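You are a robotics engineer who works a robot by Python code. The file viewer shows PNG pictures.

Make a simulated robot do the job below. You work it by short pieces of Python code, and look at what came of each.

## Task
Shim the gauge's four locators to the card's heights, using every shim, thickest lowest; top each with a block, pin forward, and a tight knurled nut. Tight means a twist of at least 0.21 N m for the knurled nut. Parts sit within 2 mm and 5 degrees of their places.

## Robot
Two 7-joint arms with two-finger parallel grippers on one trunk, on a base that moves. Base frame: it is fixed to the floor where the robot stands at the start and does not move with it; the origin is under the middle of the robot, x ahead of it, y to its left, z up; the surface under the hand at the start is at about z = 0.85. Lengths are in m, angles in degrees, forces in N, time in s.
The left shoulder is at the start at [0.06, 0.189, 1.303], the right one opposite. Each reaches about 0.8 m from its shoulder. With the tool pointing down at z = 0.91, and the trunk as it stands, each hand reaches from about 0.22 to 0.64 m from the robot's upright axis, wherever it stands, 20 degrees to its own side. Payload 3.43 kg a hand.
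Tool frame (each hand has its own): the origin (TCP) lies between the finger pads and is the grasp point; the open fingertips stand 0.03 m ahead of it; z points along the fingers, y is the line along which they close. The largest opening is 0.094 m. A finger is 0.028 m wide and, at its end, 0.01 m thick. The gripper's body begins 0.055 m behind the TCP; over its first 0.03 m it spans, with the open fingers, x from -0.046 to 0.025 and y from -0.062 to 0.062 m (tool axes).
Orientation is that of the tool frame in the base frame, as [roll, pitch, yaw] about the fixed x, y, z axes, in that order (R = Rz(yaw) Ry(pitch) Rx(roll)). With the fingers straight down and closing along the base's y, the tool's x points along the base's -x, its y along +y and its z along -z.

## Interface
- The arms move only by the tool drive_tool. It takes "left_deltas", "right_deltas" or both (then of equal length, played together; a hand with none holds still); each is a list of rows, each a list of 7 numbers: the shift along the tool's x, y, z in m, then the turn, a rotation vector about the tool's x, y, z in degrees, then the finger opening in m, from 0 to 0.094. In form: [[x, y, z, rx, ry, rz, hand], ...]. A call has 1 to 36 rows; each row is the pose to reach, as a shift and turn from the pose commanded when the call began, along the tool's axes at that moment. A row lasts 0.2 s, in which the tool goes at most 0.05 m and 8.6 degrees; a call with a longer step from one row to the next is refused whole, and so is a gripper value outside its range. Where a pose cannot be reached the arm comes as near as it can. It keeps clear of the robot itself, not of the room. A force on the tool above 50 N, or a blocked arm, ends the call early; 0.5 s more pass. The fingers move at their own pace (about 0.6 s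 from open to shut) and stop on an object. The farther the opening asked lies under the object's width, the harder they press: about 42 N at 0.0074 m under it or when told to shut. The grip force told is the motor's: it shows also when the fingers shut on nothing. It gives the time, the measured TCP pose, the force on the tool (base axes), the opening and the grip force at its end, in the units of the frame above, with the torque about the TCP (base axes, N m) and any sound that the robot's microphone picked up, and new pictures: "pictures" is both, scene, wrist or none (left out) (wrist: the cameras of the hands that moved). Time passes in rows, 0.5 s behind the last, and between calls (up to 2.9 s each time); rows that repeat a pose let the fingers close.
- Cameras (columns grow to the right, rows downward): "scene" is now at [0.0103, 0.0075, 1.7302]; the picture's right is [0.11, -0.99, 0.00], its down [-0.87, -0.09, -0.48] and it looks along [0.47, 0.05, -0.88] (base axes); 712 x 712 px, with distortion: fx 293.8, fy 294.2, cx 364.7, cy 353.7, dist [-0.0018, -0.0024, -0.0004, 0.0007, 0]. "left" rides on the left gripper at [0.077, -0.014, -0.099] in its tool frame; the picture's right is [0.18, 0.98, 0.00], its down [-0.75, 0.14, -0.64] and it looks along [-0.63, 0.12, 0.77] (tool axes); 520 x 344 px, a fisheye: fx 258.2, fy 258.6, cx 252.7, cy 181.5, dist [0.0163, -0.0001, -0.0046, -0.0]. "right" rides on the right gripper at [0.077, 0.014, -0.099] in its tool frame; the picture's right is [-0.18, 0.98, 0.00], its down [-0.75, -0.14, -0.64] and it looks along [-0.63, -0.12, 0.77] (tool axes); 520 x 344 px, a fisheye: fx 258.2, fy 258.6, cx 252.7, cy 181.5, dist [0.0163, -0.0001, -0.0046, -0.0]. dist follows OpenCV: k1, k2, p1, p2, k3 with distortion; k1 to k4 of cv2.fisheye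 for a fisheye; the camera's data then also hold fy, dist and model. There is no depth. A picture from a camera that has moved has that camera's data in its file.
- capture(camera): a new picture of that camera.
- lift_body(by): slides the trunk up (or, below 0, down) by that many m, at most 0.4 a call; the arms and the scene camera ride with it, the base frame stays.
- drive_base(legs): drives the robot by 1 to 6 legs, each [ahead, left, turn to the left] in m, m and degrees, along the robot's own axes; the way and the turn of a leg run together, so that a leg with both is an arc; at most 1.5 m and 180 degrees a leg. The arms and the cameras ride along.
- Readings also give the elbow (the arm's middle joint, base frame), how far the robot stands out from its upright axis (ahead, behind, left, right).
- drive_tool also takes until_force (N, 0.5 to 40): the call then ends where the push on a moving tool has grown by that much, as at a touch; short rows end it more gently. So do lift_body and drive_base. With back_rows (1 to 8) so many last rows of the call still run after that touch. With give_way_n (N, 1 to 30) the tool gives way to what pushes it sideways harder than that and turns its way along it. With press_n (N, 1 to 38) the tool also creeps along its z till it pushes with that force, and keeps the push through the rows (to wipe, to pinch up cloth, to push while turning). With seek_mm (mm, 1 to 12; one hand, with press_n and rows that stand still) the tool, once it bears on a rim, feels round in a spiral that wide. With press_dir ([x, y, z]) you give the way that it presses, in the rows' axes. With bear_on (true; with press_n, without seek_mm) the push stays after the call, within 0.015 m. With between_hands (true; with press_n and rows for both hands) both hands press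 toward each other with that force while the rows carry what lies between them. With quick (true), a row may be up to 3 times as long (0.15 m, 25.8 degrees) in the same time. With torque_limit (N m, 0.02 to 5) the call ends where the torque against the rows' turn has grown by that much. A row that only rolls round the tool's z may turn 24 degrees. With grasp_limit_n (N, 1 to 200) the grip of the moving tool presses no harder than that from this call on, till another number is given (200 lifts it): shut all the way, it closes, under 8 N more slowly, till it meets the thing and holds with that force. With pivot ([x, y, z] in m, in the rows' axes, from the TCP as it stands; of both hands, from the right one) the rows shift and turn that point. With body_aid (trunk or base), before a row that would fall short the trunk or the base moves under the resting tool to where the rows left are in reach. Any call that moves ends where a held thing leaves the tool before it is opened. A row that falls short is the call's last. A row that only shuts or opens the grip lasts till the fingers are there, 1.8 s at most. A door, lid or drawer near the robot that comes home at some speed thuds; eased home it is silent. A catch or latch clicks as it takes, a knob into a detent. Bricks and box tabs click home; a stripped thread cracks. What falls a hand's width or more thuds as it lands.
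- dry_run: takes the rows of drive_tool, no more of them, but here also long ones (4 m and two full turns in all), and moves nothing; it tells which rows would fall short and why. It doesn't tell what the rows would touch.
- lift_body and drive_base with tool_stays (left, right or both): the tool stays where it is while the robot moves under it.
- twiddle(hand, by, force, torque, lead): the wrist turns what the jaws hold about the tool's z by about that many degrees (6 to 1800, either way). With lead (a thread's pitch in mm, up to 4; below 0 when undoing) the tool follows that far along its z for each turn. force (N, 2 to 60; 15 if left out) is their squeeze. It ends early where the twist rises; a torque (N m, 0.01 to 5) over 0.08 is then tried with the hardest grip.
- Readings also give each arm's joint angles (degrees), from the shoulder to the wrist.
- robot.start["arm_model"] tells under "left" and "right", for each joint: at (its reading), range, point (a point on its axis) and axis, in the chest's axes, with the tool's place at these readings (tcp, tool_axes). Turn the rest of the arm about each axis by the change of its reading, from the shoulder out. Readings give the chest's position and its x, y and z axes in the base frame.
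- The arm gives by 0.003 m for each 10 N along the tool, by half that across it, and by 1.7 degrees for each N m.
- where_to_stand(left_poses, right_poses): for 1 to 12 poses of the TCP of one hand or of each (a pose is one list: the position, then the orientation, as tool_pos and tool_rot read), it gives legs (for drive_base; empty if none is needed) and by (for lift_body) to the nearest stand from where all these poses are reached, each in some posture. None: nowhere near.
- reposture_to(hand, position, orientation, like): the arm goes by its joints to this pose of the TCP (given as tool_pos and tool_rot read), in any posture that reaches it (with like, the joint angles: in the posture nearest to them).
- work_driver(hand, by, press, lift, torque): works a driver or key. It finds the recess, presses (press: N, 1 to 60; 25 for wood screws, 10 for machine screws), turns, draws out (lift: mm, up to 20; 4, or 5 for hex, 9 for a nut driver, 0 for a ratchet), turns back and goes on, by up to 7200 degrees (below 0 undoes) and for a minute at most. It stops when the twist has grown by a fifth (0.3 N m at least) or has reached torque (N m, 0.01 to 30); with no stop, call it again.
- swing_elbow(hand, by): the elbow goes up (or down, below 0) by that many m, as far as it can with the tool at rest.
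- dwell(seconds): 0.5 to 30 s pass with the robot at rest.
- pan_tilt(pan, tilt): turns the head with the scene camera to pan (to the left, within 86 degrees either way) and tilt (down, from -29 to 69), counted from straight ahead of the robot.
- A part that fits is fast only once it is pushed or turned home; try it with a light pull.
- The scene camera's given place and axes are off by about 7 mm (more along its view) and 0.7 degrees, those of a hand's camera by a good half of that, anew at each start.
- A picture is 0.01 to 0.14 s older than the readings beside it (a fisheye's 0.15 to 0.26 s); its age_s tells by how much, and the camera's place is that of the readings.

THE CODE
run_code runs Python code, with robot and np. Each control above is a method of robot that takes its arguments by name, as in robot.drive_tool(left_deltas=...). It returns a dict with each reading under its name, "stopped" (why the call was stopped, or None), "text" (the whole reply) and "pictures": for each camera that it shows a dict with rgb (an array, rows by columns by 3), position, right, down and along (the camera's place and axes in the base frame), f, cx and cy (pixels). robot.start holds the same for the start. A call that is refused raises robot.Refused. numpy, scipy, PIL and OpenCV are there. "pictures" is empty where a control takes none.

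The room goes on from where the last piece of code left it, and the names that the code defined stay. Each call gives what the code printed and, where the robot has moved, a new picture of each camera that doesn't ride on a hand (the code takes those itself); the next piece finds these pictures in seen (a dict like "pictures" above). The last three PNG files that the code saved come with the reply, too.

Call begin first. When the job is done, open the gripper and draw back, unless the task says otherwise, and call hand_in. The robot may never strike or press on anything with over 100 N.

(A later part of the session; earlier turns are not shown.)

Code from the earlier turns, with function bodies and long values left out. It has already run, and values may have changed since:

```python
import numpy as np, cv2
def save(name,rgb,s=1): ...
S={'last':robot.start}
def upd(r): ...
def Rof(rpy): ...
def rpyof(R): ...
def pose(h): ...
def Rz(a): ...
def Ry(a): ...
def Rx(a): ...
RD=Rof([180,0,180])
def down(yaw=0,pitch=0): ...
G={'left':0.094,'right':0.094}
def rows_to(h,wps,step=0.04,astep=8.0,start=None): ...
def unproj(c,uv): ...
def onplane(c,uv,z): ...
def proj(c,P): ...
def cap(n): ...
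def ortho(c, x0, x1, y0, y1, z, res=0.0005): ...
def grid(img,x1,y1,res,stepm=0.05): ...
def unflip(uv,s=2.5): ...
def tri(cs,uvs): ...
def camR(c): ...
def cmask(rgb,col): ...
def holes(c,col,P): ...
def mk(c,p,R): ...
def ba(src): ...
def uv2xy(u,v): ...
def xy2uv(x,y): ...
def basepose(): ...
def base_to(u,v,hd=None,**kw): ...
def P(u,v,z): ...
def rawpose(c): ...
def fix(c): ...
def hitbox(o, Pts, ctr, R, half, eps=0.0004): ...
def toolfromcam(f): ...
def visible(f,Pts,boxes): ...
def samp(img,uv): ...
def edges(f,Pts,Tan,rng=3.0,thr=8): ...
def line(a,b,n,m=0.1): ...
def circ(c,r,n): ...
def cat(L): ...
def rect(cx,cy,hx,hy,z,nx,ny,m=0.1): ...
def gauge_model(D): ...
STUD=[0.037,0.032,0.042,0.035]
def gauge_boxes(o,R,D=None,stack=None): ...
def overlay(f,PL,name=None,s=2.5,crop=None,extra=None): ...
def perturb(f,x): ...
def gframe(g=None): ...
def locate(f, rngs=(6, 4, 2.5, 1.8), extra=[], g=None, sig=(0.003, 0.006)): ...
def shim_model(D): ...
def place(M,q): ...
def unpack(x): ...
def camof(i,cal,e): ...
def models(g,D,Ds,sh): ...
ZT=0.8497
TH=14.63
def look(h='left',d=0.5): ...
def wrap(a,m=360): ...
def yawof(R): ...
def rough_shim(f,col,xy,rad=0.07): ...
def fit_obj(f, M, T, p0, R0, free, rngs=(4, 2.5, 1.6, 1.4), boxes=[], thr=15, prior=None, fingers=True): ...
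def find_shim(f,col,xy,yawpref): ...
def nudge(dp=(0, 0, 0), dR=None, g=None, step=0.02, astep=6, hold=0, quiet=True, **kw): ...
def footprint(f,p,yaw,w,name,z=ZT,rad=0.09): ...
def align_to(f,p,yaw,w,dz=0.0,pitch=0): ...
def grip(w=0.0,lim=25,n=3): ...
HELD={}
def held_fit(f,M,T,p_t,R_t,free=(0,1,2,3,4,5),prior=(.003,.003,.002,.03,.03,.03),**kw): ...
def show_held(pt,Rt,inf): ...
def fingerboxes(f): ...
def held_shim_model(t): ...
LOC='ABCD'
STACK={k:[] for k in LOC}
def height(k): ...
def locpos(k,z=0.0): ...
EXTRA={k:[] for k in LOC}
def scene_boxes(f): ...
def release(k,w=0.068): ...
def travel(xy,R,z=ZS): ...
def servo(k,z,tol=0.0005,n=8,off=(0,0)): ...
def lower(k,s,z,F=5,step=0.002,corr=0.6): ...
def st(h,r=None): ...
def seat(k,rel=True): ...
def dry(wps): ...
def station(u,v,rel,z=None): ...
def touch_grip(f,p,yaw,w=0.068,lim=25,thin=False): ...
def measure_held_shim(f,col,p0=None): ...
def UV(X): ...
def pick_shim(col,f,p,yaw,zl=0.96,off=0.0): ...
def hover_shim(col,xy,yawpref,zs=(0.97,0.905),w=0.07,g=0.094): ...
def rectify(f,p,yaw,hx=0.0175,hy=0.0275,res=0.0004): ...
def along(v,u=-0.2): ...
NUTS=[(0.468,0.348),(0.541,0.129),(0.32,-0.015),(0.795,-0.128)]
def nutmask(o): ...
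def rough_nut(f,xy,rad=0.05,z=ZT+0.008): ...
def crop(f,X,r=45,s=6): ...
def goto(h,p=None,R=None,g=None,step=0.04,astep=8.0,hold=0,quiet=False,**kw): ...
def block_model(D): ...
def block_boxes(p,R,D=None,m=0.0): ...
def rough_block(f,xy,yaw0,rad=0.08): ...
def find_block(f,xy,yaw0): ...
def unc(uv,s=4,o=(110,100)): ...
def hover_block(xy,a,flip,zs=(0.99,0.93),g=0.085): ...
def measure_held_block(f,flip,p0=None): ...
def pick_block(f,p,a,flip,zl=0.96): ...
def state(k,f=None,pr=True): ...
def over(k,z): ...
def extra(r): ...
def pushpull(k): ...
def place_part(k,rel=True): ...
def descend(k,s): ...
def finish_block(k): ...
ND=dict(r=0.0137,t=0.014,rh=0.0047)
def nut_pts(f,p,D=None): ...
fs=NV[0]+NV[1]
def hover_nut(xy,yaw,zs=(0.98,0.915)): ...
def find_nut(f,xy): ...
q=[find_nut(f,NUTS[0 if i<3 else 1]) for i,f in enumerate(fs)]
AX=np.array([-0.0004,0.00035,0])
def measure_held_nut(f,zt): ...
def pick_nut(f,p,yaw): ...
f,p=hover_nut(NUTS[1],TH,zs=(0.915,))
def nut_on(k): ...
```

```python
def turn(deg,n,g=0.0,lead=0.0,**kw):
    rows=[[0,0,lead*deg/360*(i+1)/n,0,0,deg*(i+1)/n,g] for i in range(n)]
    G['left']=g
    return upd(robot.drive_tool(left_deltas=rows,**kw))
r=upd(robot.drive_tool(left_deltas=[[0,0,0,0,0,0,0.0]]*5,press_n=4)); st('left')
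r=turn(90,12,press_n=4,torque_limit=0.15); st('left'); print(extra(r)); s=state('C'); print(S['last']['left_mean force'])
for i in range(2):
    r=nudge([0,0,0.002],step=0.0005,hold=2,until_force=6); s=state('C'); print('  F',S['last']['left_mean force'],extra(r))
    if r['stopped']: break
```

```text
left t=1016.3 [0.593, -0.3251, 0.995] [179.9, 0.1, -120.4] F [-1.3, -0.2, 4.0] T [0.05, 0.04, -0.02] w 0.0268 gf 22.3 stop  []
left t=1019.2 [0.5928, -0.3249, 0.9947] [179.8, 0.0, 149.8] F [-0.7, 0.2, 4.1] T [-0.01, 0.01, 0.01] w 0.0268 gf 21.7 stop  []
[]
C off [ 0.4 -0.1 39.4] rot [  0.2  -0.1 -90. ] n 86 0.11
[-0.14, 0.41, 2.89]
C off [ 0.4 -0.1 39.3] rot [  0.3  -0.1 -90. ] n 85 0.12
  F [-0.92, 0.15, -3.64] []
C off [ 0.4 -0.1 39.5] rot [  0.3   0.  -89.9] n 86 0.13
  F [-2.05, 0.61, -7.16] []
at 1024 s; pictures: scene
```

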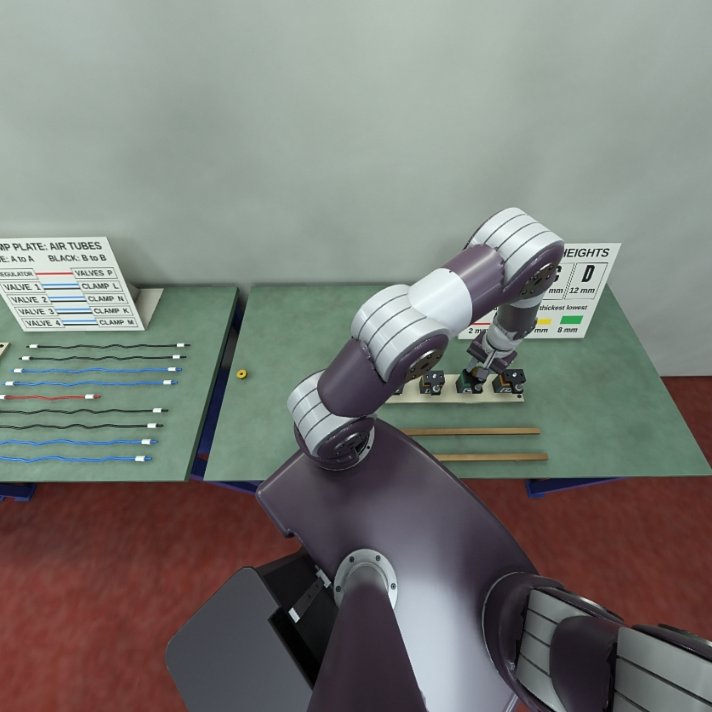

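```python
def relyaw(): return wrap(yawof(pose('left')[1])-TH)
def regrip(lim=20,to=45):
    upd(robot.drive_tool(left_deltas=[[0,0,0,0,0,0,0.037]]*1))
    d=relyaw()-to; n=max(1,int(np.ceil(abs(d)/18))); turn(d,n,g=0.037)
    G['left']=0.0; upd(robot.drive_tool(left_deltas=[[0,0,0,0,0,0,0.0]]*1,grasp_limit_n=lim))
def rundown(k,n=24):
    for i in range(n):
        regrip(); F=np.array(S['last']['left_ft_force']); w=S['last']['left_gripper_width']
        if w<0.024 or w>0.031: st('left'); raise RuntimeError('grip')
        if np.linalg.norm(F[:2])>3.5: nudge([F[0]*0.00012,F[1]*0.00012,0],hold=1)
        r=turn(90,9,lead=0.00125,torque_limit=0.13)
        print(i,round(r['left_tool_pos'][2],4),'Tz',r['left_torque'][2],'F',r['left_ft_force'],round(relyaw()),extra(r) if r['stopped'] or extra(r) else '')
        if r['stopped']: return r
nudge([0,0,-0.0028],step=0.001,hold=2); st('left')
r=rundown('C'); s=state('C'); overlay(s['f'],[],'seat.png',2.2,(80,110,500,344))
```

```text
left t=1025.0 [0.5929, -0.325, 0.9947] [179.7, 0.0, 149.7] F [-2.5, 2.7, -0.3] T [0.08, 0.01, 0.0] w 0.0268 gf 22.0 stop  []
0 0.9956 Tz 0.03 F [0.8, 0.6, 2.3] -45 
1 0.9946 Tz 0.01 F [2.9, -1.6, -0.4] -45 
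2 0.9941 Tz 0.01 F [0.9, -3.5, 0.2] -45 
3 0.9946 Tz 0.04 F [0.5, -2.4, 2.2] -45 
4 0.9936 Tz 0.03 F [-2.4, 0.0, -0.9] -45 
5 0.9932 Tz 0.03 F [-0.9, -0.3, 2.3] -45 
6 0.9923 Tz 0.07 F [0.2, 0.1, -2.0] -45 
7 0.993 Tz 0.02 F [-1.2, 0.1, 0.0] -45 
8 0.9927 Tz 0.01 F [-0.8, 0.3, -0.1] -45 
9 0.9918 Tz 0.02 F [0.4, -0.7, 0.0] -45 
10 0.9914 Tz -0.04 F [-2.2, 0.7, 0.8] -45 
11 0.9911 Tz 0.03 F [-1.1, 2.8, 2.5] -45 
12 0.9916 Tz 0.05 F [-0.1, 0.7, 1.4] -45 
13 0.9902 Tz 0.04 F [-1.6, 0.9, -0.2] -45 
14 0.9899 Tz 0.09 F [-1.9, -0.2, -0.3] -45 
15 0.9899 Tz -0.09 F [-0.1, -0.3, 0.1] 35 ['stopped in row 3 (left hand): the torque grew by the amount asked; the commanded pose is now the measured one']
C off [-0.2 -0.1 35. ] rot [  0.4  -0.3 -10. ] n 84 0.12
at 1116 s; pictures: scene, seat.png
```

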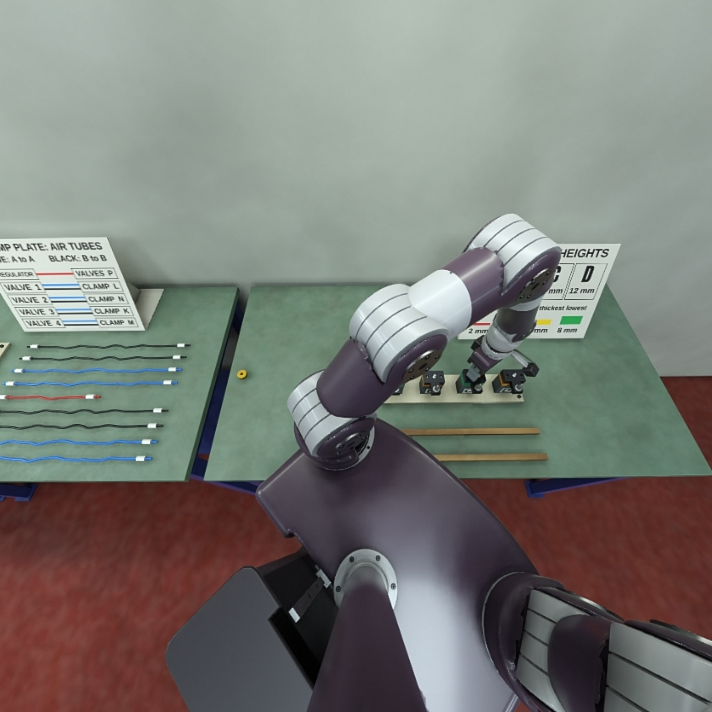

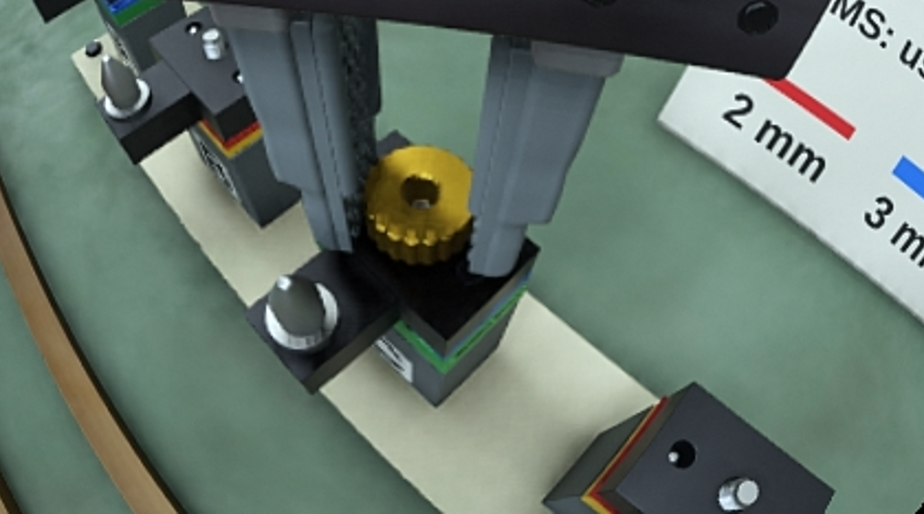

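```python
def tz(n=3): return float(np.mean([upd(robot.dwell(seconds=0.5))['left_torque'][2] for _ in range(n)]))
def tighten(k,goal=0.34):
    upd(robot.drive_tool(left_deltas=[[0,0,0,0,0,0,0.037]])); t0=tz(4)
    regrip(lim=200,to=40); log=[]; t=0
    for i in range(60):
        if relyaw()<-40: regrip(lim=200,to=40)
        step=3.0 if t<0.2 else 1.5
        r=turn(step,2,lead=0.00125); e=extra(r); t=(tz(2)*2+r['left_torque'][2])/3-t0; log.append((round(relyaw(),1),round(t,2)))
        if e: print(e)
        if t>=goal: break
    print('zero',round(t0,3),log,'final',round(tz(4)-t0,3)); st('left'); return t
t=tighten('C')
```

```text
zero -0.01 [(np.float64(37.3), 0.11), (np.float64(34.4), 0.12), (np.float64(31.1), 0.11), (np.float64(28.2), 0.16), (np.float64(25.4), 0.13), (np.float64(22.1), 0.15), (np.float64(19.3), 0.17), (np.float64(16.2), 0.17), (np.float64(13.2), 0.18), (np.float64(10.2), 0.17), (np.float64(7.4), 0.19), (np.float64(4.3), 0.18), (np.float64(1.4), 0.2), (np.float64(-0.0), 0.19), (np.float64(-3.0), 0.2), (np.float64(-4.6), 0.18), (np.float64(-7.5), 0.21), (np.float64(-9.3), 0.22), (np.float64(-10.4), 0.21), (np.float64(-12.0), 0.21), (np.float64(-13.8), 0.22), (np.float64(-15.1), 0.24), (np.float64(-16.7), 0.23), (np.float64(-18.0), 0.19), (np.float64(-21.2), 0.24), (np.float64(-22.8), 0.22), (np.float64(-24.3), 0.15), (np.float64(-27.2), 0.27), (np.float64(-28.7), 0.2), (np.float64(-30.3), 0.2), (np.float64(-31.6), 0.22), (np.float64(-33.1), 0.22), (np.float64(-34.6), 0.22), (np.float64(-35.9), 0.28), (np.float64(-37.5), 0.25), (np.float64(-38.9), 0.24), (np.float64(-40.5), 0.26), (np.float64(38.3), 0.23), (np.float64(36.8), 0.24), (np.float64(35.3), 0.26), (np.float64(34.1), 0.27), (np.float64(32.3), 0.3), (np.float64(31.2), 0.27), (np.float64(29.4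), 0.25), (np.float64(27.9), 0.3), (np.float64(26.6), 0.3), (np.float64(25.0), 0.29), (np.float64(23.4), 0.3), (np.float64(21.9), 0.32), (np.float64(20.7), 0.27), (np.float64(18.8), 0.27), (np.float64(17.4), 0.27), (np.float64(16.1), 0.27), (np.float64(14.2), 0.24), (np.float64(12.8), 0.29), (np.float64(11.5), 0.28), (np.float64(10.0), 0.31), (np.float64(8.5), 0.32), (np.float64(7.1), 0.29), (np.float64(5.5), 0.33)] final 0.15
left t=1223.1 [0.5917, -0.3253, 0.9906] [179.9, 0.3, -160.0] F [-2.5, -1.2, 0.2] T [-0.06, 0.08, 0.12] w 0.0263 gf 41.9 stop  []
at 1223 s; pictures: scene
```

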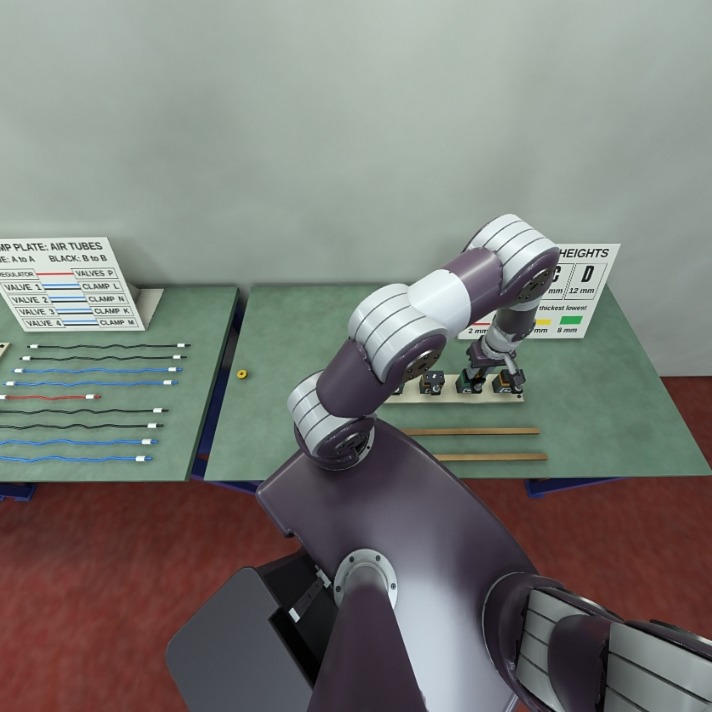

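```python
r=upd(robot.dwell(seconds=0.5)); st('left'); print(STACK,list(HELD.keys()),round(relyaw(),1))
def test_twist(lim,deg=12,n=8):
    regrip(lim=200,to=40); y0=relyaw(); t0=S['last']['left_torque'][2]
    r=turn(deg,n,lead=0.00125,torque_limit=lim)
    print('limit',lim,'start Tz',t0,'turned',round(y0-relyaw(),1),'Tz',r['left_torque'][2],extra(r)); return r
r=test_twist(0.25)
r=test_twist(0.30)
f=look(); overlay(f,[],'seat.png',2.2,(80,110,500,344))
```

```text
left t=1223.6 [0.5917, -0.3253, 0.9906] [179.9, 0.3, -160.0] F [-2.1, 0.5, 0.1] T [-0.09, 0.01, 0.11] w 0.0263 gf 41.5 stop  []
{'A': ['green', 'blue', 'blue', 'block'], 'B': ['yellow', 'red', 'red', 'block'], 'C': ['green', 'green', 'blue', 'block'], 'D': ['yellow', 'yellow', 'red', 'block']} ['p', 'R', 't', 'boxes', 'inf', 'col', 'TG'] 5.4
limit 0.25 start Tz -0.03 turned 0.1 Tz -0.04 ['stopped in row 2 (left hand): the torque grew by the amount asked; the commanded pose is now the measured one']
limit 0.3 start Tz 0.04 turned 0.6 Tz -0.04 ['stopped in row 3 (left hand): the torque grew by the amount asked; the commanded pose is now the measured one']
at 1230 s; pictures: scene, seat.png
```

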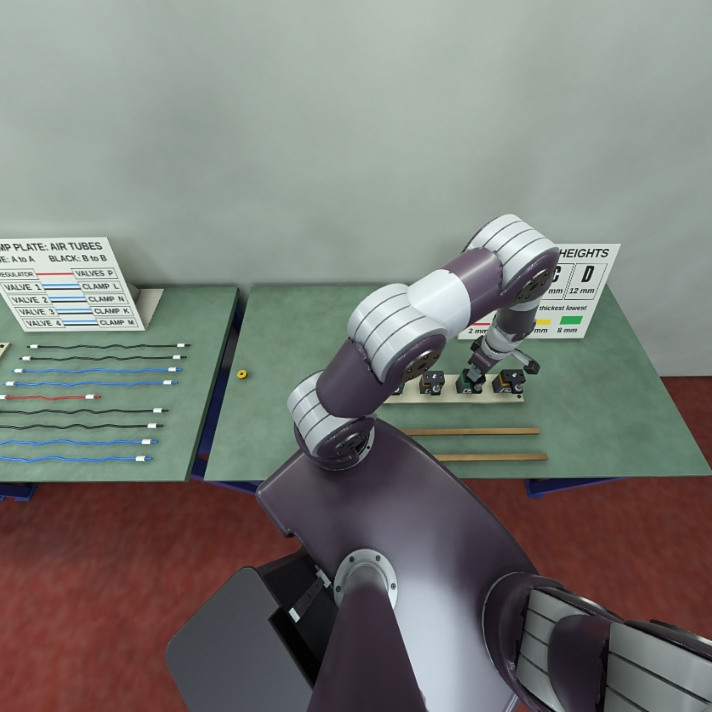

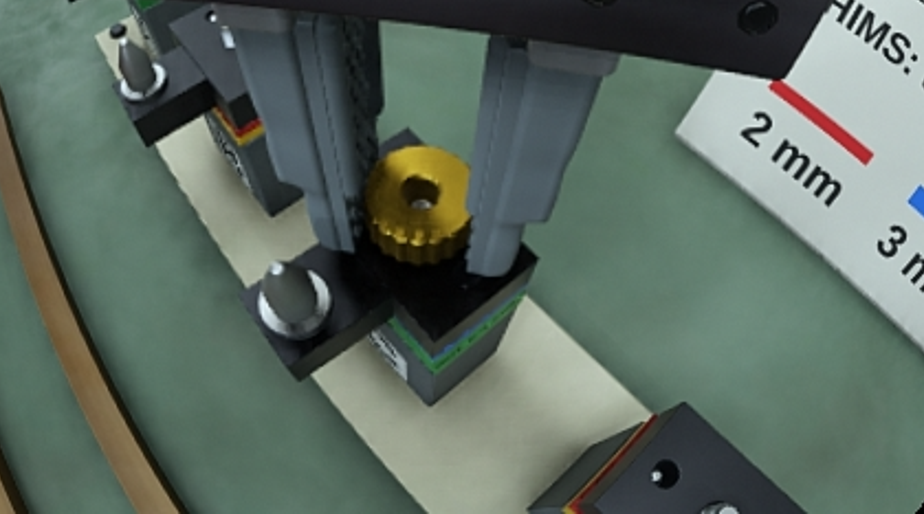

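```python
r=test_twist(0.35)
def leave_nut(k):
    G['left']=0.04; upd(robot.drive_tool(left_deltas=[[0,0,0,0,0,0,0.04]]*2))
    STACK[k].append('nut'); HELD.clear(); EXTRA[k].append(((0,0,height(k)+0.009),(0.017,0.017,0.011)))
    r=nudge([0,0,0.025],step=0.005,until_force=6); assert not r['stopped']
    nudge([0,0,1.06-pose('left')[0][2]],step=0.025)
leave_nut('C')
travel(P(0.60,-0.2,0),down(30),1.06)
travel(P(0.60,0.1,0),down(30),1.04)
f,p=hover_nut((0.4695,0.350),30); print(S['last']['left_joint angles'])
```

```text
limit 0.35 start Tz 0.06 turned 0.9 Tz -0.1 ['stopped in row 3 (left hand): the torque grew by the amount asked; the commanded pose is now the measured one']
nut [0.4696 0.3488 0.8675] 102 0.25 rel [   2.8    1.1 -112. ]
nut [0.47   0.3499 0.8675] 99 0.29 rel [ -0.6  -0.8 -48.6]
[97.0, 51.8, 28.5, 77.3, 0.7, 22.1, -36.8]
at 1244 s; pictures: scene, l.png
```

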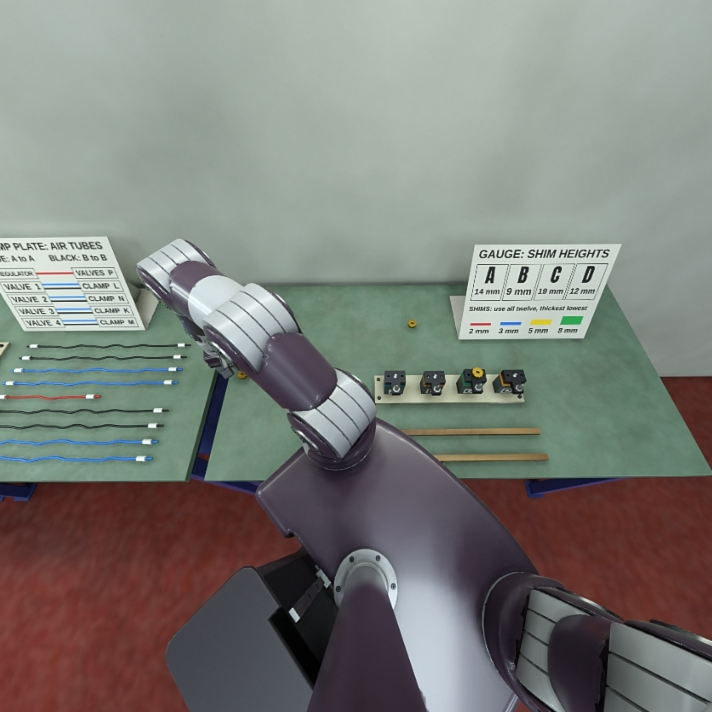

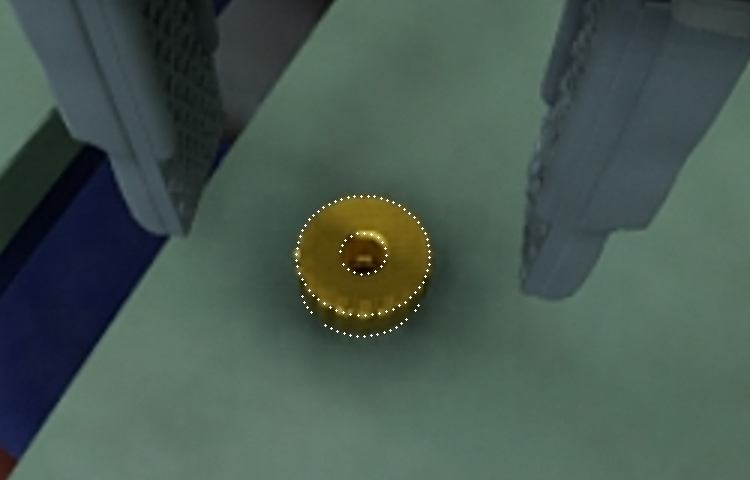

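```python
def pick_nut(f,p,yaw):
    align_to(f,p-down(yaw)@AX,yaw,0.044,dz=0.903-toolfromcam(f)[0][2])
    r=nudge([0,0,-0.016],step=0.004,until_force=3); assert not r['stopped']
    r=nudge([0,0,-0.012],step=0.001,until_force=2.5); assert r['stopped'] and abs(pose('left')[0][2]-0.88)<0.002
    f=look(); tp,tR=toolfromcam(f); p,inf=find_nut(f,p[:2]); rel0=tR.T@(p-tp); d=tR@(rel0-AX); d[2]=0.0052
    nudge(d,hold=1)
    f=look(); z1=toolfromcam(f)[0][2]; zt=0.0307-ND['H']+np.clip(z1-0.8802,0.0045,0.006)
    r=grip(lim=25); assert abs(r['left_gripper_width']-0.0275)<0.0025
    nudge([0,0,0.008],step=0.002); nudge([0,0,0.05],step=0.02)
    f=look(); inf=measure_held_nut(f,zt); overlay(f,[(inf['Mv'],'white')],'h.png',3,(200,160,340,270))
def start_nut(k):
    upd(robot.drive_tool(left_deltas=[[0,0,0,0,0,0,0.0]]*5,press_n=4))
    r=turn(90,12,press_n=4,torque_limit=0.15); st('left'); print(extra(r)); s=state(k); z0=s['e'][2]; assert not r['stopped']
    for i in range(2):
        r=nudge([0,0,0.0018],step=0.0006,hold=2,until_force=6); s=state(k); Fz=S['last']['left_mean force'][2]; print('  F',S['last']['left_mean force'])
        if r['stopped'] or Fz<-3: break
    ok=s['e'][2]-z0<0.0008 and (Fz<-2.5 or r['stopped'])
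    print('caught',ok); nudge([0,0,min(0,Fz)*0.00038],step=0.001,hold=2); return ok
pick_nut(f,p,30)
nudge([0,0,1.05-pose('left')[0][2]],step=0.03)
travel(P(0.60,-0.15,0),down(45),1.06)
s=nut_on('B')
assert 0.003<s['e'][2]-height('B')<0.0062
ok=start_nut('B')
```

```text
left t=1249.4 [0.4688, 0.3493, 0.8796] [-180.0, -0.2, -149.9] F [0.0, 0.5, 1.1] T [0.0, 0.0, -0.03] w 0.044 gf 0.2 stop stopped in row 10 (left hand): the force on the tool changed by as much as was asked; the  []
left t=1252.5 [0.4676, 0.3499, 0.8855] [-180.0, -0.3, -149.9] F [0.5, 0.3, -0.2] T [0.02, -0.01, 0.02] w 0.0268 gf 23.8 stop  []
nut in hand [-1.62  0.54 18.  ] 94 0.49
B off [ 1.   1.2 62.2] rot [-0.2  0.2  0.1] n 55 0.09
B off [-0.3 -0.  34.4] rot [-0.2  0.2  0.1] n 52 0.11
left t=1266.5 [0.5642, -0.2204, 0.9853] [179.9, -0.3, -120.3] F [-0.3, -0.3, -0.7] T [0.0, 0.0, 0.03] w 0.0268 gf 23.7 stop stopped in row 5 (left hand): the force on the tool changed by as much as was asked; the c []
B off [-0.1 -0.2 30.9] rot [-0.2  0.3  0.1] n 50 0.08
F [0.01, 0.08, -0.7] ["stopped in row 5 (left hand): the force on the tool changed by as much as was asked; the commanded pose now lies on the row's line, as far along as the tool got"] above block 5.9
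left t=1271.0 [0.5632, -0.217, 0.9838] [-179.8, -0.1, 149.9] F [-0.1, 5.7, 2.4] T [0.19, -0.04, 0.03] w 0.0267 gf 23.1 stop  []
[]
B off [ 0.3  0.1 28.8] rot [ -0.2   0.2 -89.7] n 79 0.09
B off [ 0.3  0.1 28.9] rot [ -0.2   0.2 -89.7] n 79 0.12
  F [-0.37, 4.92, -2.78]
B off [ 0.3  0.  28.7] rot [ -0.2   0.2 -89.7] n 82 0.11
  F [-0.59, 4.9, -4.83]
caught True
at 1276 s; pictures: scene, h.png, seat.png
```

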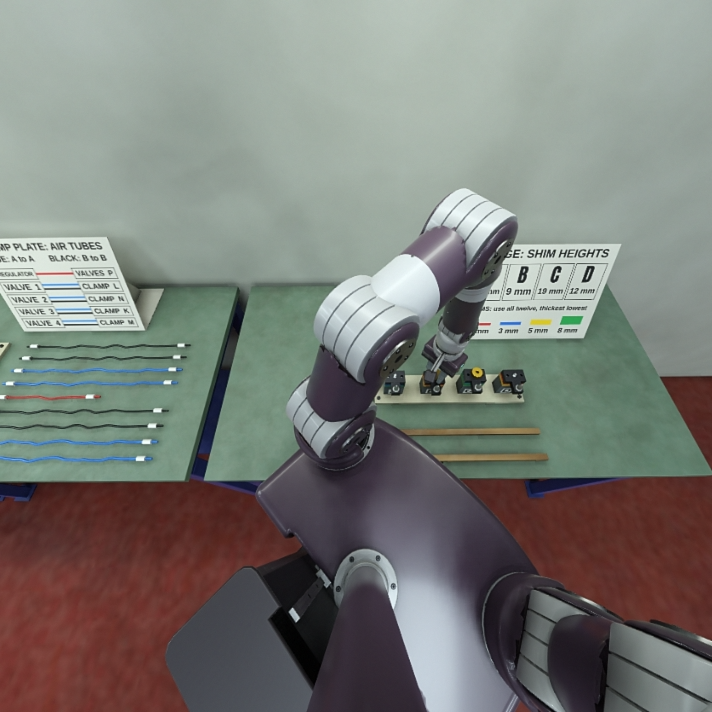

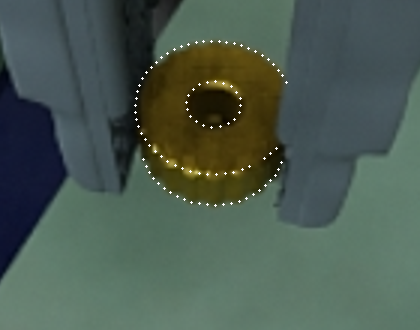

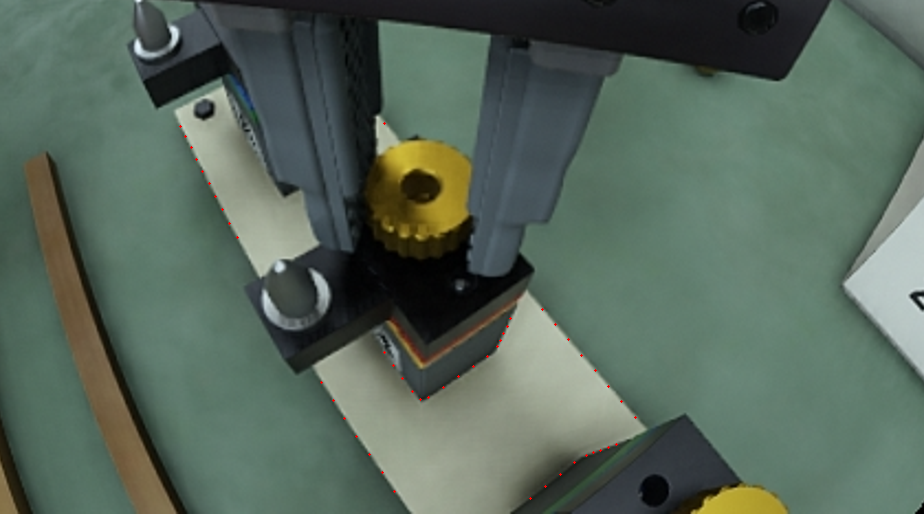

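```python
def recentre(k):
    G['left']=0.037; upd(robot.drive_tool(left_deltas=[[0,0,0,0,0,0,0.037]]))
    turn(relyaw(),3,g=0.037); HELD['p'][:2]=AX[:2]; HELD['TG']=np.eye(3); o,R=gframe()
    for i in range(3):
        s=state(k); d=-s['e']; d[2]=0
        if np.linalg.norm(d)<0.0005: break
        nudge(R@d*0.8,hold=1)
def rundown(k,n=24):
    log=[]
    for i in range(n):
        regrip(); F=np.array(S['last']['left_ft_force']); w=S['last']['left_gripper_width']
        if w<0.024 or w>0.031: st('left'); raise RuntimeError('grip')
        if np.linalg.norm(F[:2])>3.5: nudge([F[0]*0.00012,F[1]*0.00012,0],hold=1)
        r=turn(90,9,lead=0.00125,torque_limit=0.13); log.append((round(r['left_tool_pos'][2],4),r['left_torque'][2],round(float(np.linalg.norm(r['left_ft_force'])),1)))
        if extra(r) and not r['stopped']: print(extra(r))
        if r['stopped']: break
    print(len(log),log,extra(r)); return r
def tighten(k,lim=0.38):
    for i in range(4):
        regrip(lim=200,to=42); y0=relyaw(); r=turn(84,34,lead=0.00125,torque_limit=lim)
        print('turned',round(y0-relyaw(),1),'Tz',r['left_torque'][2],extra(r))
        if r['stopped'] and y0-relyaw()<8: break
    return test_twist(0.32)
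recentre('B'); r=rundown('B'); s=state('B')
assert r['stopped'] and abs(s['e'][2]-height('B'))<0.0015
r=tighten('B'); s=state('B'); overlay(s['f'],[],'seat.png',1.8,(80,110,500,344))
```

```text
B off [-0.8 -1.4 28.9] rot [-0.2  0.  -0.1] n 118 0.14
B off [ 0.6 -1.  29.7] rot [-0.3 -0.  -0.2] n 115 0.12
B off [-0.   0.4 29.4] rot [-0.2  0.  -0.2] n 111 0.13
15 [(0.9841, 0.02, 4.2), (0.9852, 0.06, 3.5), (0.9837, 0.0, 2.9), (0.9834, 0.05, 1.6), (0.9827, 0.04, 4.2), (0.984, 0.02, 3.5), (0.9827, -0.02, 2.4), (0.9837, 0.0, 3.5), (0.9822, 0.0, 3.8), (0.9828, 0.01, 3.0), (0.9812, 0.02, 0.9), (0.9827, 0.04, 5.7), (0.9809, 0.05, 2.7), (0.9815, 0.02, 1.7), (0.9811, -0.05, 1.8)] ['stopped in row 9 (left hand): the torque grew by the amount asked; the commanded pose is now the measured one']
B off [ 0.2 -0.2 25.7] rot [ -0.3   0.1 -39. ] n 83 0.12
turned 83.5 Tz 0.32 []
turned 19.8 Tz -0.17 ['stopped in row 10 (left hand): the torque grew by the amount asked; the commanded pose is now the measured one']
turned 3.6 Tz -0.19 ['stopped in row 3 (left hand): the torque grew by the amount asked; the commanded pose is now the measured one']
limit 0.32 start Tz -0.02 turned 0.9 Tz -0.14 ['stopped in row 3 (left hand): the torque grew by the amount asked; the commanded pose is now the measured one']
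B off [ 0.5  0.6 25.4] rot [-0.3  0.2 39.4] n 60 0.08
at 1389 s; pictures: scene, seat.png
```

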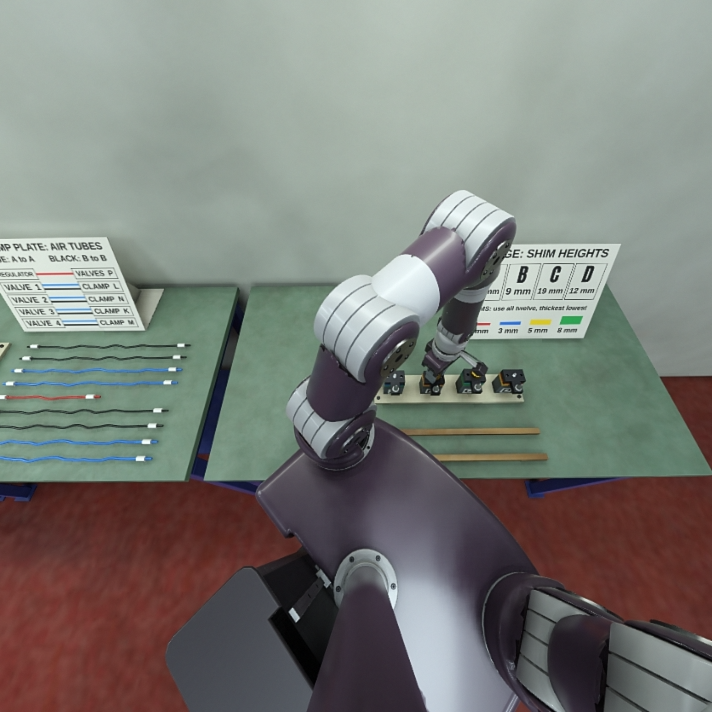

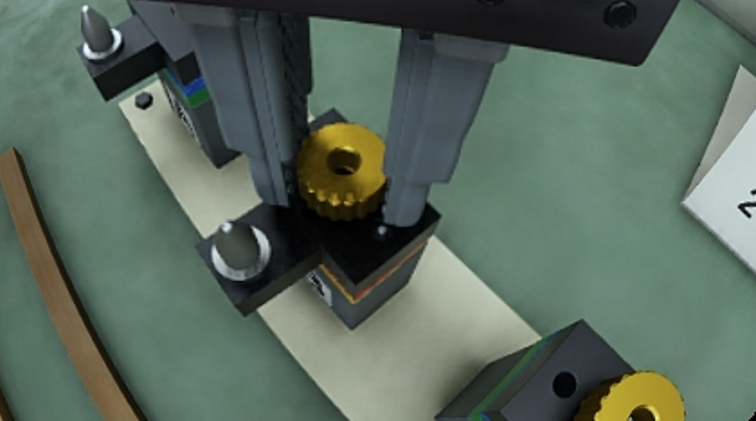

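```python
def nip():
    regrip(lim=200,to=30); r=turn(3,2); print('nip Tz',r['left_torque'][2],extra(r))
nip(); leave_nut('B')
travel(P(0.64,-0.32,0),down(TH-10),1.04)
dry([(np.r_[NUTS[3],0.98],down(-10)),(np.r_[NUTS[3],0.877],down(-10))])
f,p=hover_nut(NUTS[3],-10); print(S['last']['left_joint angles'])
```

```text
nip Tz 0.19 []
dry: every row is in reach
nut [ 0.7896 -0.1268  0.8675] 103 0.22 rel [  -5.8    0.7 -110.3]
nut [ 0.7898 -0.1273  0.8675] 103 0.32 rel [  0.5   0.9 -48.9]
[20.2, 64.4, 20.8, 57.1, 0.1, 37.7, 0.5]
at 1401 s; pictures: scene, l.png
```

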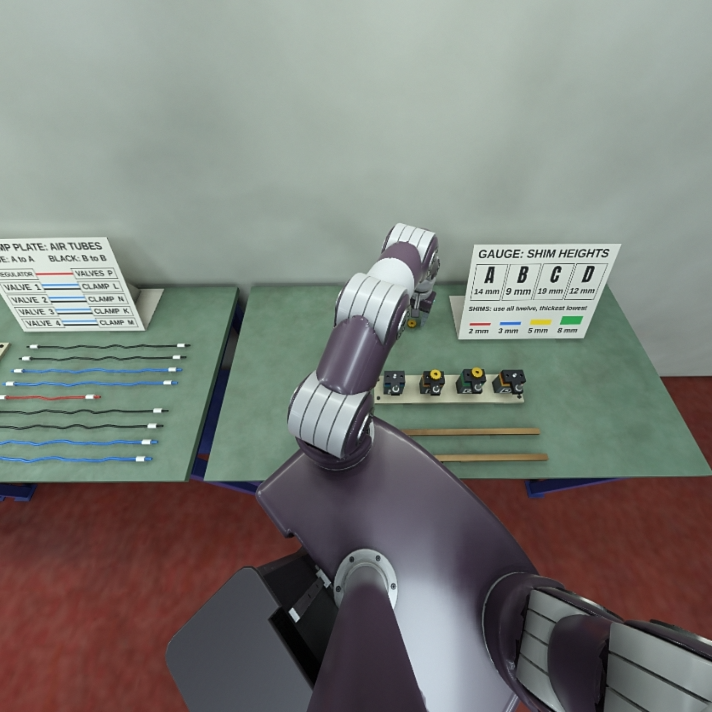

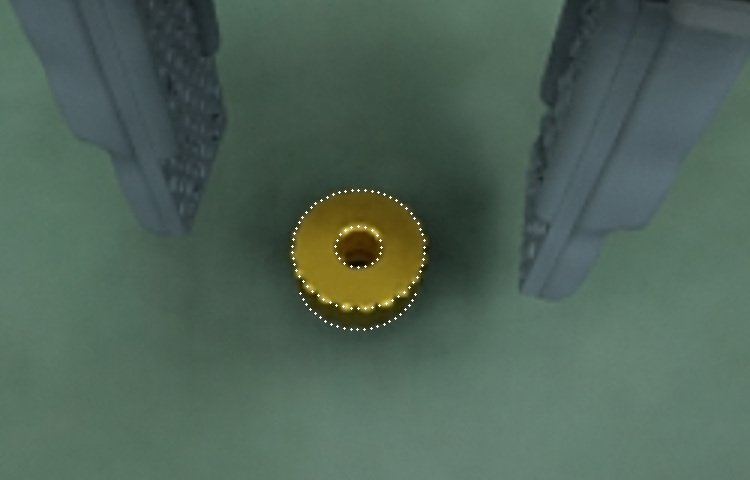

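```python
pick_nut(f,p,-10)
goto('left',P(0.62,-0.30,1.07),down(TH),step=0.03,quiet=True)
base_to(0.0,-0.20,basepose()[2])
station(0.0,-0.50,-20,1.27)
upd(robot.pan_tilt(pan=20,tilt=58))
f=look(); measure_held_nut(f,HELD['p'][2]); print(S['last']['left_gripper_width'],S['last']['left_joint angles'],UV(pose('left')[0]))
HELD['TG']=Rz(45); dry([over('D',0.10),over('D',0.028)])
s=nut_on('D')
assert 0.003<s['e'][2]-height('D')<0.0064
ok=start_nut('D')
```

```text
left t=1405.1 [0.7902, -0.127, 0.8808] [179.7, 0.1, 170.0] F [-0.4, -0.5, 0.2] T [0.01, 0.0, 0.02] w 0.0436 gf 0.0 stop stopped in row 9 (left hand): the force on the tool changed by as much as was asked; the c []
left t=1408.1 [0.7898, -0.1285, 0.885] [179.8, -0.2, 170.1] F [0.7, -0.4, -0.3] T [-0.02, 0.0, 0.01] w 0.0263 gf 23.2 stop  []
nut in hand [-0.84  0.33 18.45] 93 0.48
base [  0.0526  -0.1948 -30.7   ] uv [ 0.002 -0.202] stop None
base [  0.1285  -0.487  -30.8   ] uv [ 0.001 -0.504] stop None
base [ 0.1244 -0.4829 -5.5   ] uv [-0.002 -0.499] stop None
shoulder [ 0.119 -0.344] 1.267 heading -20.130000000000003 None
nut in hand [-1.08  0.51 18.46] 85 0.47
0.0263 [16.7, 22.6, 30.6, 93.8, 0.4, 32.6, 28.2] [[ 0.5062 -0.3667  1.0675]]
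dry: every row is in reach
D off [ 1.9 -2.4 67.2] rot [ 0.   0.1 -0.1] n 60 0.08
D off [-1.6  0.9 38.3] rot [ 0.   0.1 -0.1] n 46 0.08
D off [ 0.3 -0.  38.3] rot [-0.   0.1 -0.1] n 47 0.11
left t=1430.1 [0.6204, -0.4314, 0.9882] [180.0, 0.0, -120.4] F [1.7, -0.2, -0.7] T [0.04, -0.03, 0.03] w 0.0262 gf 22.7 stop stopped in row 10 (left hand): the force on the tool changed by as much as was asked; the  []
D off [ 0.8  1.2 31.4] rot [ 0.1  0.1 -0.1] n 46 0.08
F [1.17, -0.15, 0.09] ["stopped in row 10 (left hand): the force on the tool changed by as much as was asked; the commanded pose now lies on the row's line, as far along as the tool got"] above block 3.4
left t=1434.8 [0.6205, -0.4318, 0.9879] [179.8, 0.0, 149.6] F [0.9, 0.0, 2.3] T [0.0, -0.04, 0.06] w 0.0262 gf 22.8 stop  []
[]
D off [ 1.1 -0.8 31.4] rot [  0.2  -0.1 -90.1] n 51 0.11
D off [ 1.1 -0.8 31.4] rot [  0.2   0.  -90. ] n 50 0.12
  F [-1.92, -0.75, -1.18]
left t=1438.5 [0.6205, -0.4318, 0.9879] [179.9, 0.0, 149.7] F [0.4, -0.3, -1.6] T [-0.02, 0.0, -0.01] w 0.0262 gf 22.5 stop stopped in row 4 (left hand): the force on the tool changed by as much as was asked; the c []
D off [ 1.2 -0.7 31.5] rot [  0.1  -0.  -90. ] n 51 0.12
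  F [0.34, 0.08, -0.82]
caught stopped in row 4 (left hand): the force on the tool changed by as much as was asked; the commanded pose now lies on the row's line, as far along as the tool got
at 1440 s; pictures: scene, h.png, seat.png
```

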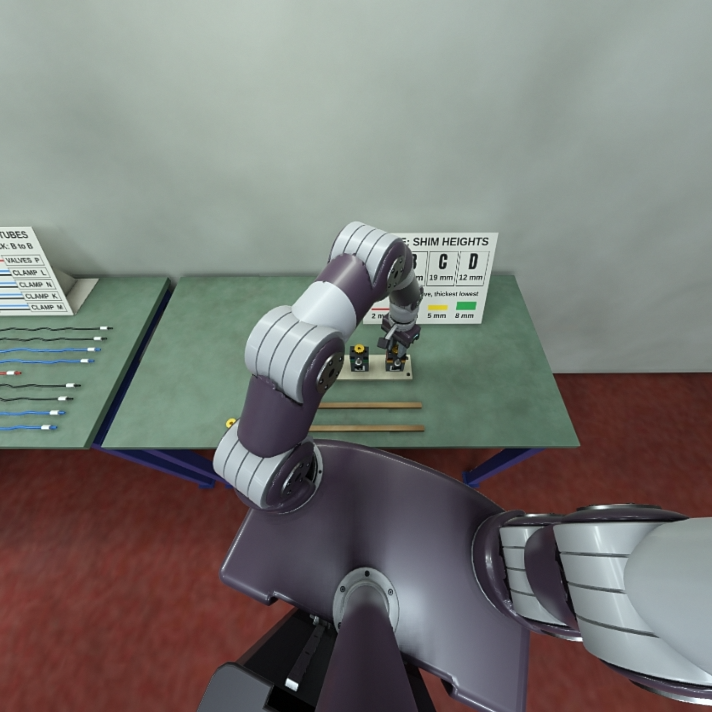

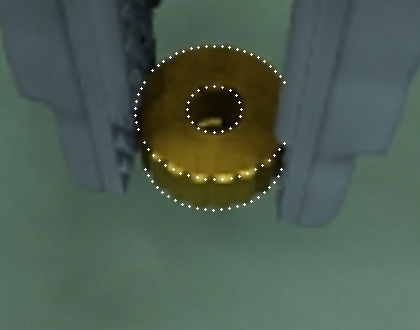

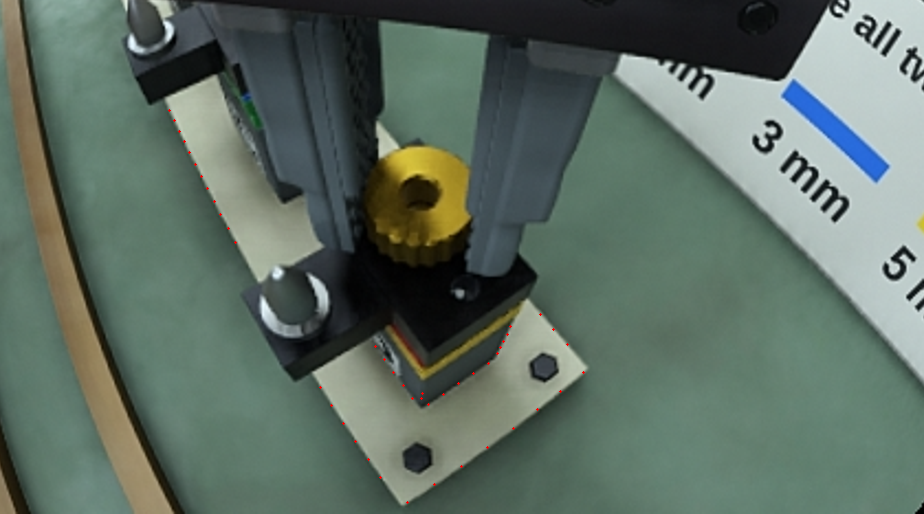

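```python
HELD['p'][2]-=0.0011
recentre('D'); r=rundown('D'); s=state('D')
assert r['stopped'] and abs(s['e'][2]-height('D'))<0.002
r=tighten('D'); s=state('D'); overlay(s['f'],[],'seat.png',1.8,(80,110,500,344))
```

```text
D off [ 1.2  0.2 32.5] rot [-0.1 -0.4 -0. ] n 94 0.11
D off [-0.   0.3 31.6] rot [-0.2 -0.3 -0.1] n 99 0.11
15 [(0.9875, 0.02, 6.4), (0.9863, 0.04, 3.2), (0.9857, -0.01, 1.6), (0.9871, 0.03, 4.0), (0.9848, 0.03, 1.4), (0.9865, 0.0, 3.5), (0.9851, 0.02, 3.9), (0.9841, -0.01, 2.4), (0.9846, 0.01, 3.4), (0.9843, 0.03, 2.3), (0.9833, 0.04, 0.9), (0.9851, 0.06, 2.3), (0.9835, 0.03, 3.4), (0.985, 0.0, 5.3), (0.9831, -0.08, 1.3)] ['stopped in row 8 (left hand): the torque grew by the amount asked; the commanded pose is now the measured one']
D off [-0.   0.1 28. ] rot [  0.1  -0.1 -22.1] n 83 0.12
turned 83.4 Tz 0.31 []
turned 76.4 Tz -0.18 ['stopped in row 33 (left hand): the torque grew by the amount asked; the commanded pose is now the measured one']
turned 6.2 Tz -0.23 ['stopped in row 4 (left hand): the torque grew by the amount asked; the commanded pose is now the measured one']
limit 0.32 start Tz -0.04 turned 3.8 Tz -0.14 ['stopped in row 4 (left hand): the torque grew by the amount asked; the commanded pose is now the measured one']
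D off [-0.   0.3 27.6] rot [ 0.1  0.2 36.4] n 68 0.09
at 1556 s; pictures: scene, seat.png
```

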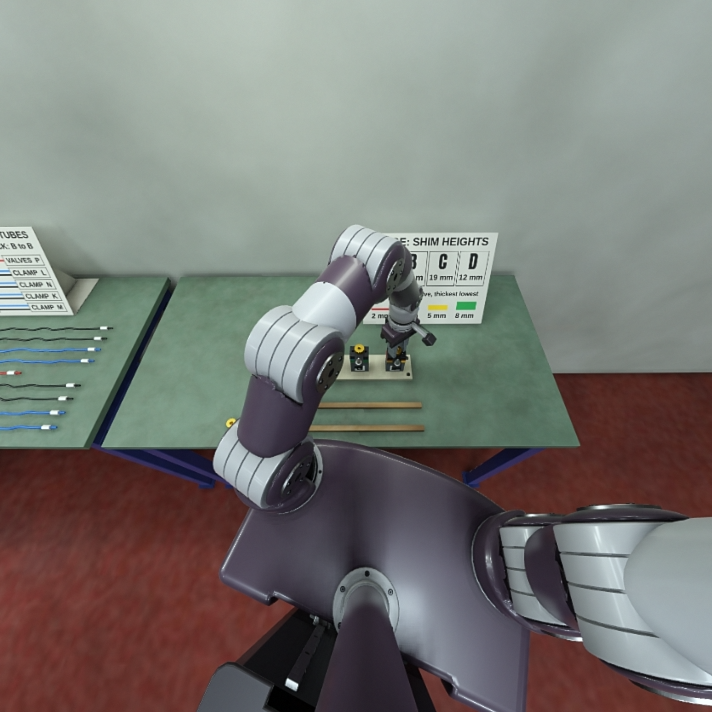

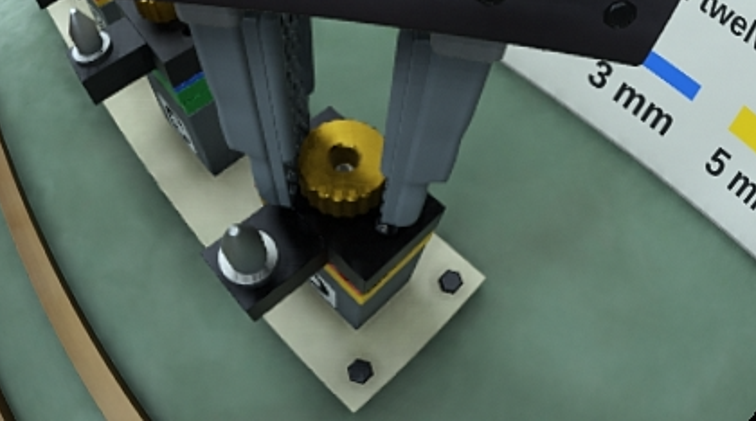

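```python
nip(); leave_nut('D')
travel(P(0.50,-0.30,0),down(TH),1.06)
travel(P(0.40,-0.13,0),down(30),1.04)
dry([(np.r_[NUTS[2],0.98],down(40)),(np.r_[NUTS[2],0.877],down(40))])
f,p=hover_nut(NUTS[2],40); print(S['last']['left_joint angles']); footprint(f,p,40,0.044,'fp.png',rad=0.06)
```

```text
nip Tz 0.38 []
dry: every row is in reach
nut [ 0.3182 -0.0143  0.8675] 103 0.19 rel [  -2.9    1.5 -112.3]
nut [ 0.3186 -0.0149  0.8675] 96 0.38 rel [ -0.2  -0.1 -45.7]
[73.3, 34.2, 48.0, 92.9, -0.9, 4.9, -27.0]
at 1568 s; pictures: scene, l.png, fp.png
```

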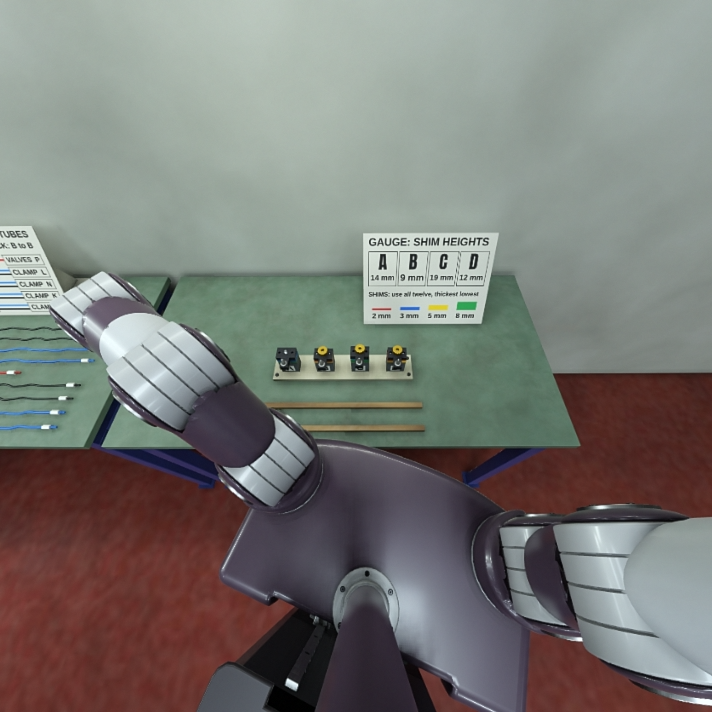

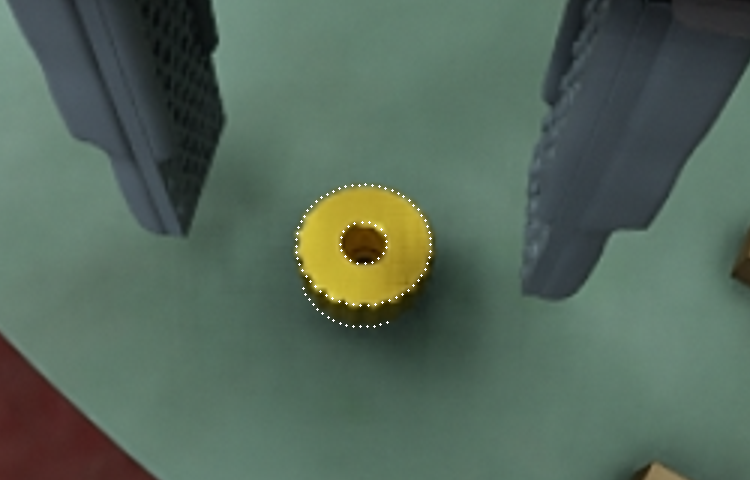

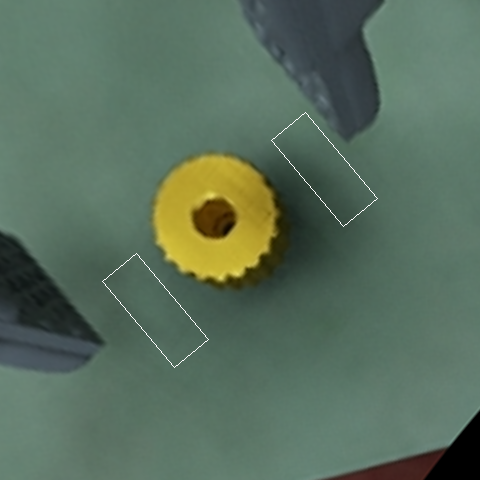

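```python
pick_nut(f,p,40)
nudge([0,0,1.06-pose('left')[0][2]],step=0.025); print(S['last']['left_joint angles'])
s=nut_on('A')
assert 0.003<s['e'][2]-height('A')<0.0064
ok=start_nut('A')
```

```text
left t=1573.2 [0.3176, -0.0132, 0.8791] [-180.0, -0.3, -139.9] F [0.9, 0.1, -0.5] T [-0.01, 0.01, -0.02] w 0.0442 gf 0.0 stop stopped in row 11 (left hand): the force on the tool changed by as much as was asked; the  []
left t=1576.3 [0.3185, -0.0164, 0.8849] [-179.8, 0.2, -139.9] F [-0.1, 1.6, 0.6] T [-0.01, -0.05, 0.0] w 0.0272 gf 21.9 stop  []
nut in hand [-1.05  0.19 18.55] 94 0.57
[73.2, 10.1, 38.9, 108.1, 0.4, 22.8, -28.1]
A off [ 0.7 -0.6 66.5] rot [ 0.1  0.1 -0. ] n 43 0.09
A off [-0.2 -0.4 40.4] rot [ 0.1  0.1 -0.1] n 42 0.08
left t=1587.8 [0.5362, -0.1123, 0.9901] [179.9, 0.0, -120.4] F [0.1, 0.1, -0.3] T [0.02, -0.01, -0.02] w 0.0272 gf 21.6 stop stopped in row 9 (left hand): the force on the tool changed by as much as was asked; the c []
A off [-0.2 -0.5 34.7] rot [ 0.1  0.1 -0. ] n 42 0.11
F [-0.06, 1.27, -0.3] ["stopped in row 9 (left hand): the force on the tool changed by as much as was asked; the commanded pose now lies on the row's line, as far along as the tool got"] above block 4.7
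left t=1592.3 [0.5361, -0.1101, 0.9907] [179.8, -0.1, 149.5] F [-1.9, 8.3, 1.7] T [0.1, 0.12, 0.08] w 0.0272 gf 22.4 stop  []
[]
A off [-0.1  0.1 33.5] rot [  0.3   0.1 -90.1] n 63 0.14
A off [-0.1  0.1 33.5] rot [  0.2   0.2 -90.2] n 64 0.15
  F [-1.93, 7.48, 0.01]
A off [-0.2  0.2 33.6] rot [  0.1   0.2 -90.2] n 64 0.14
  F [-0.94, 8.17, -4.99]
caught True
at 1597 s; pictures: scene, h.png, seat.png
```

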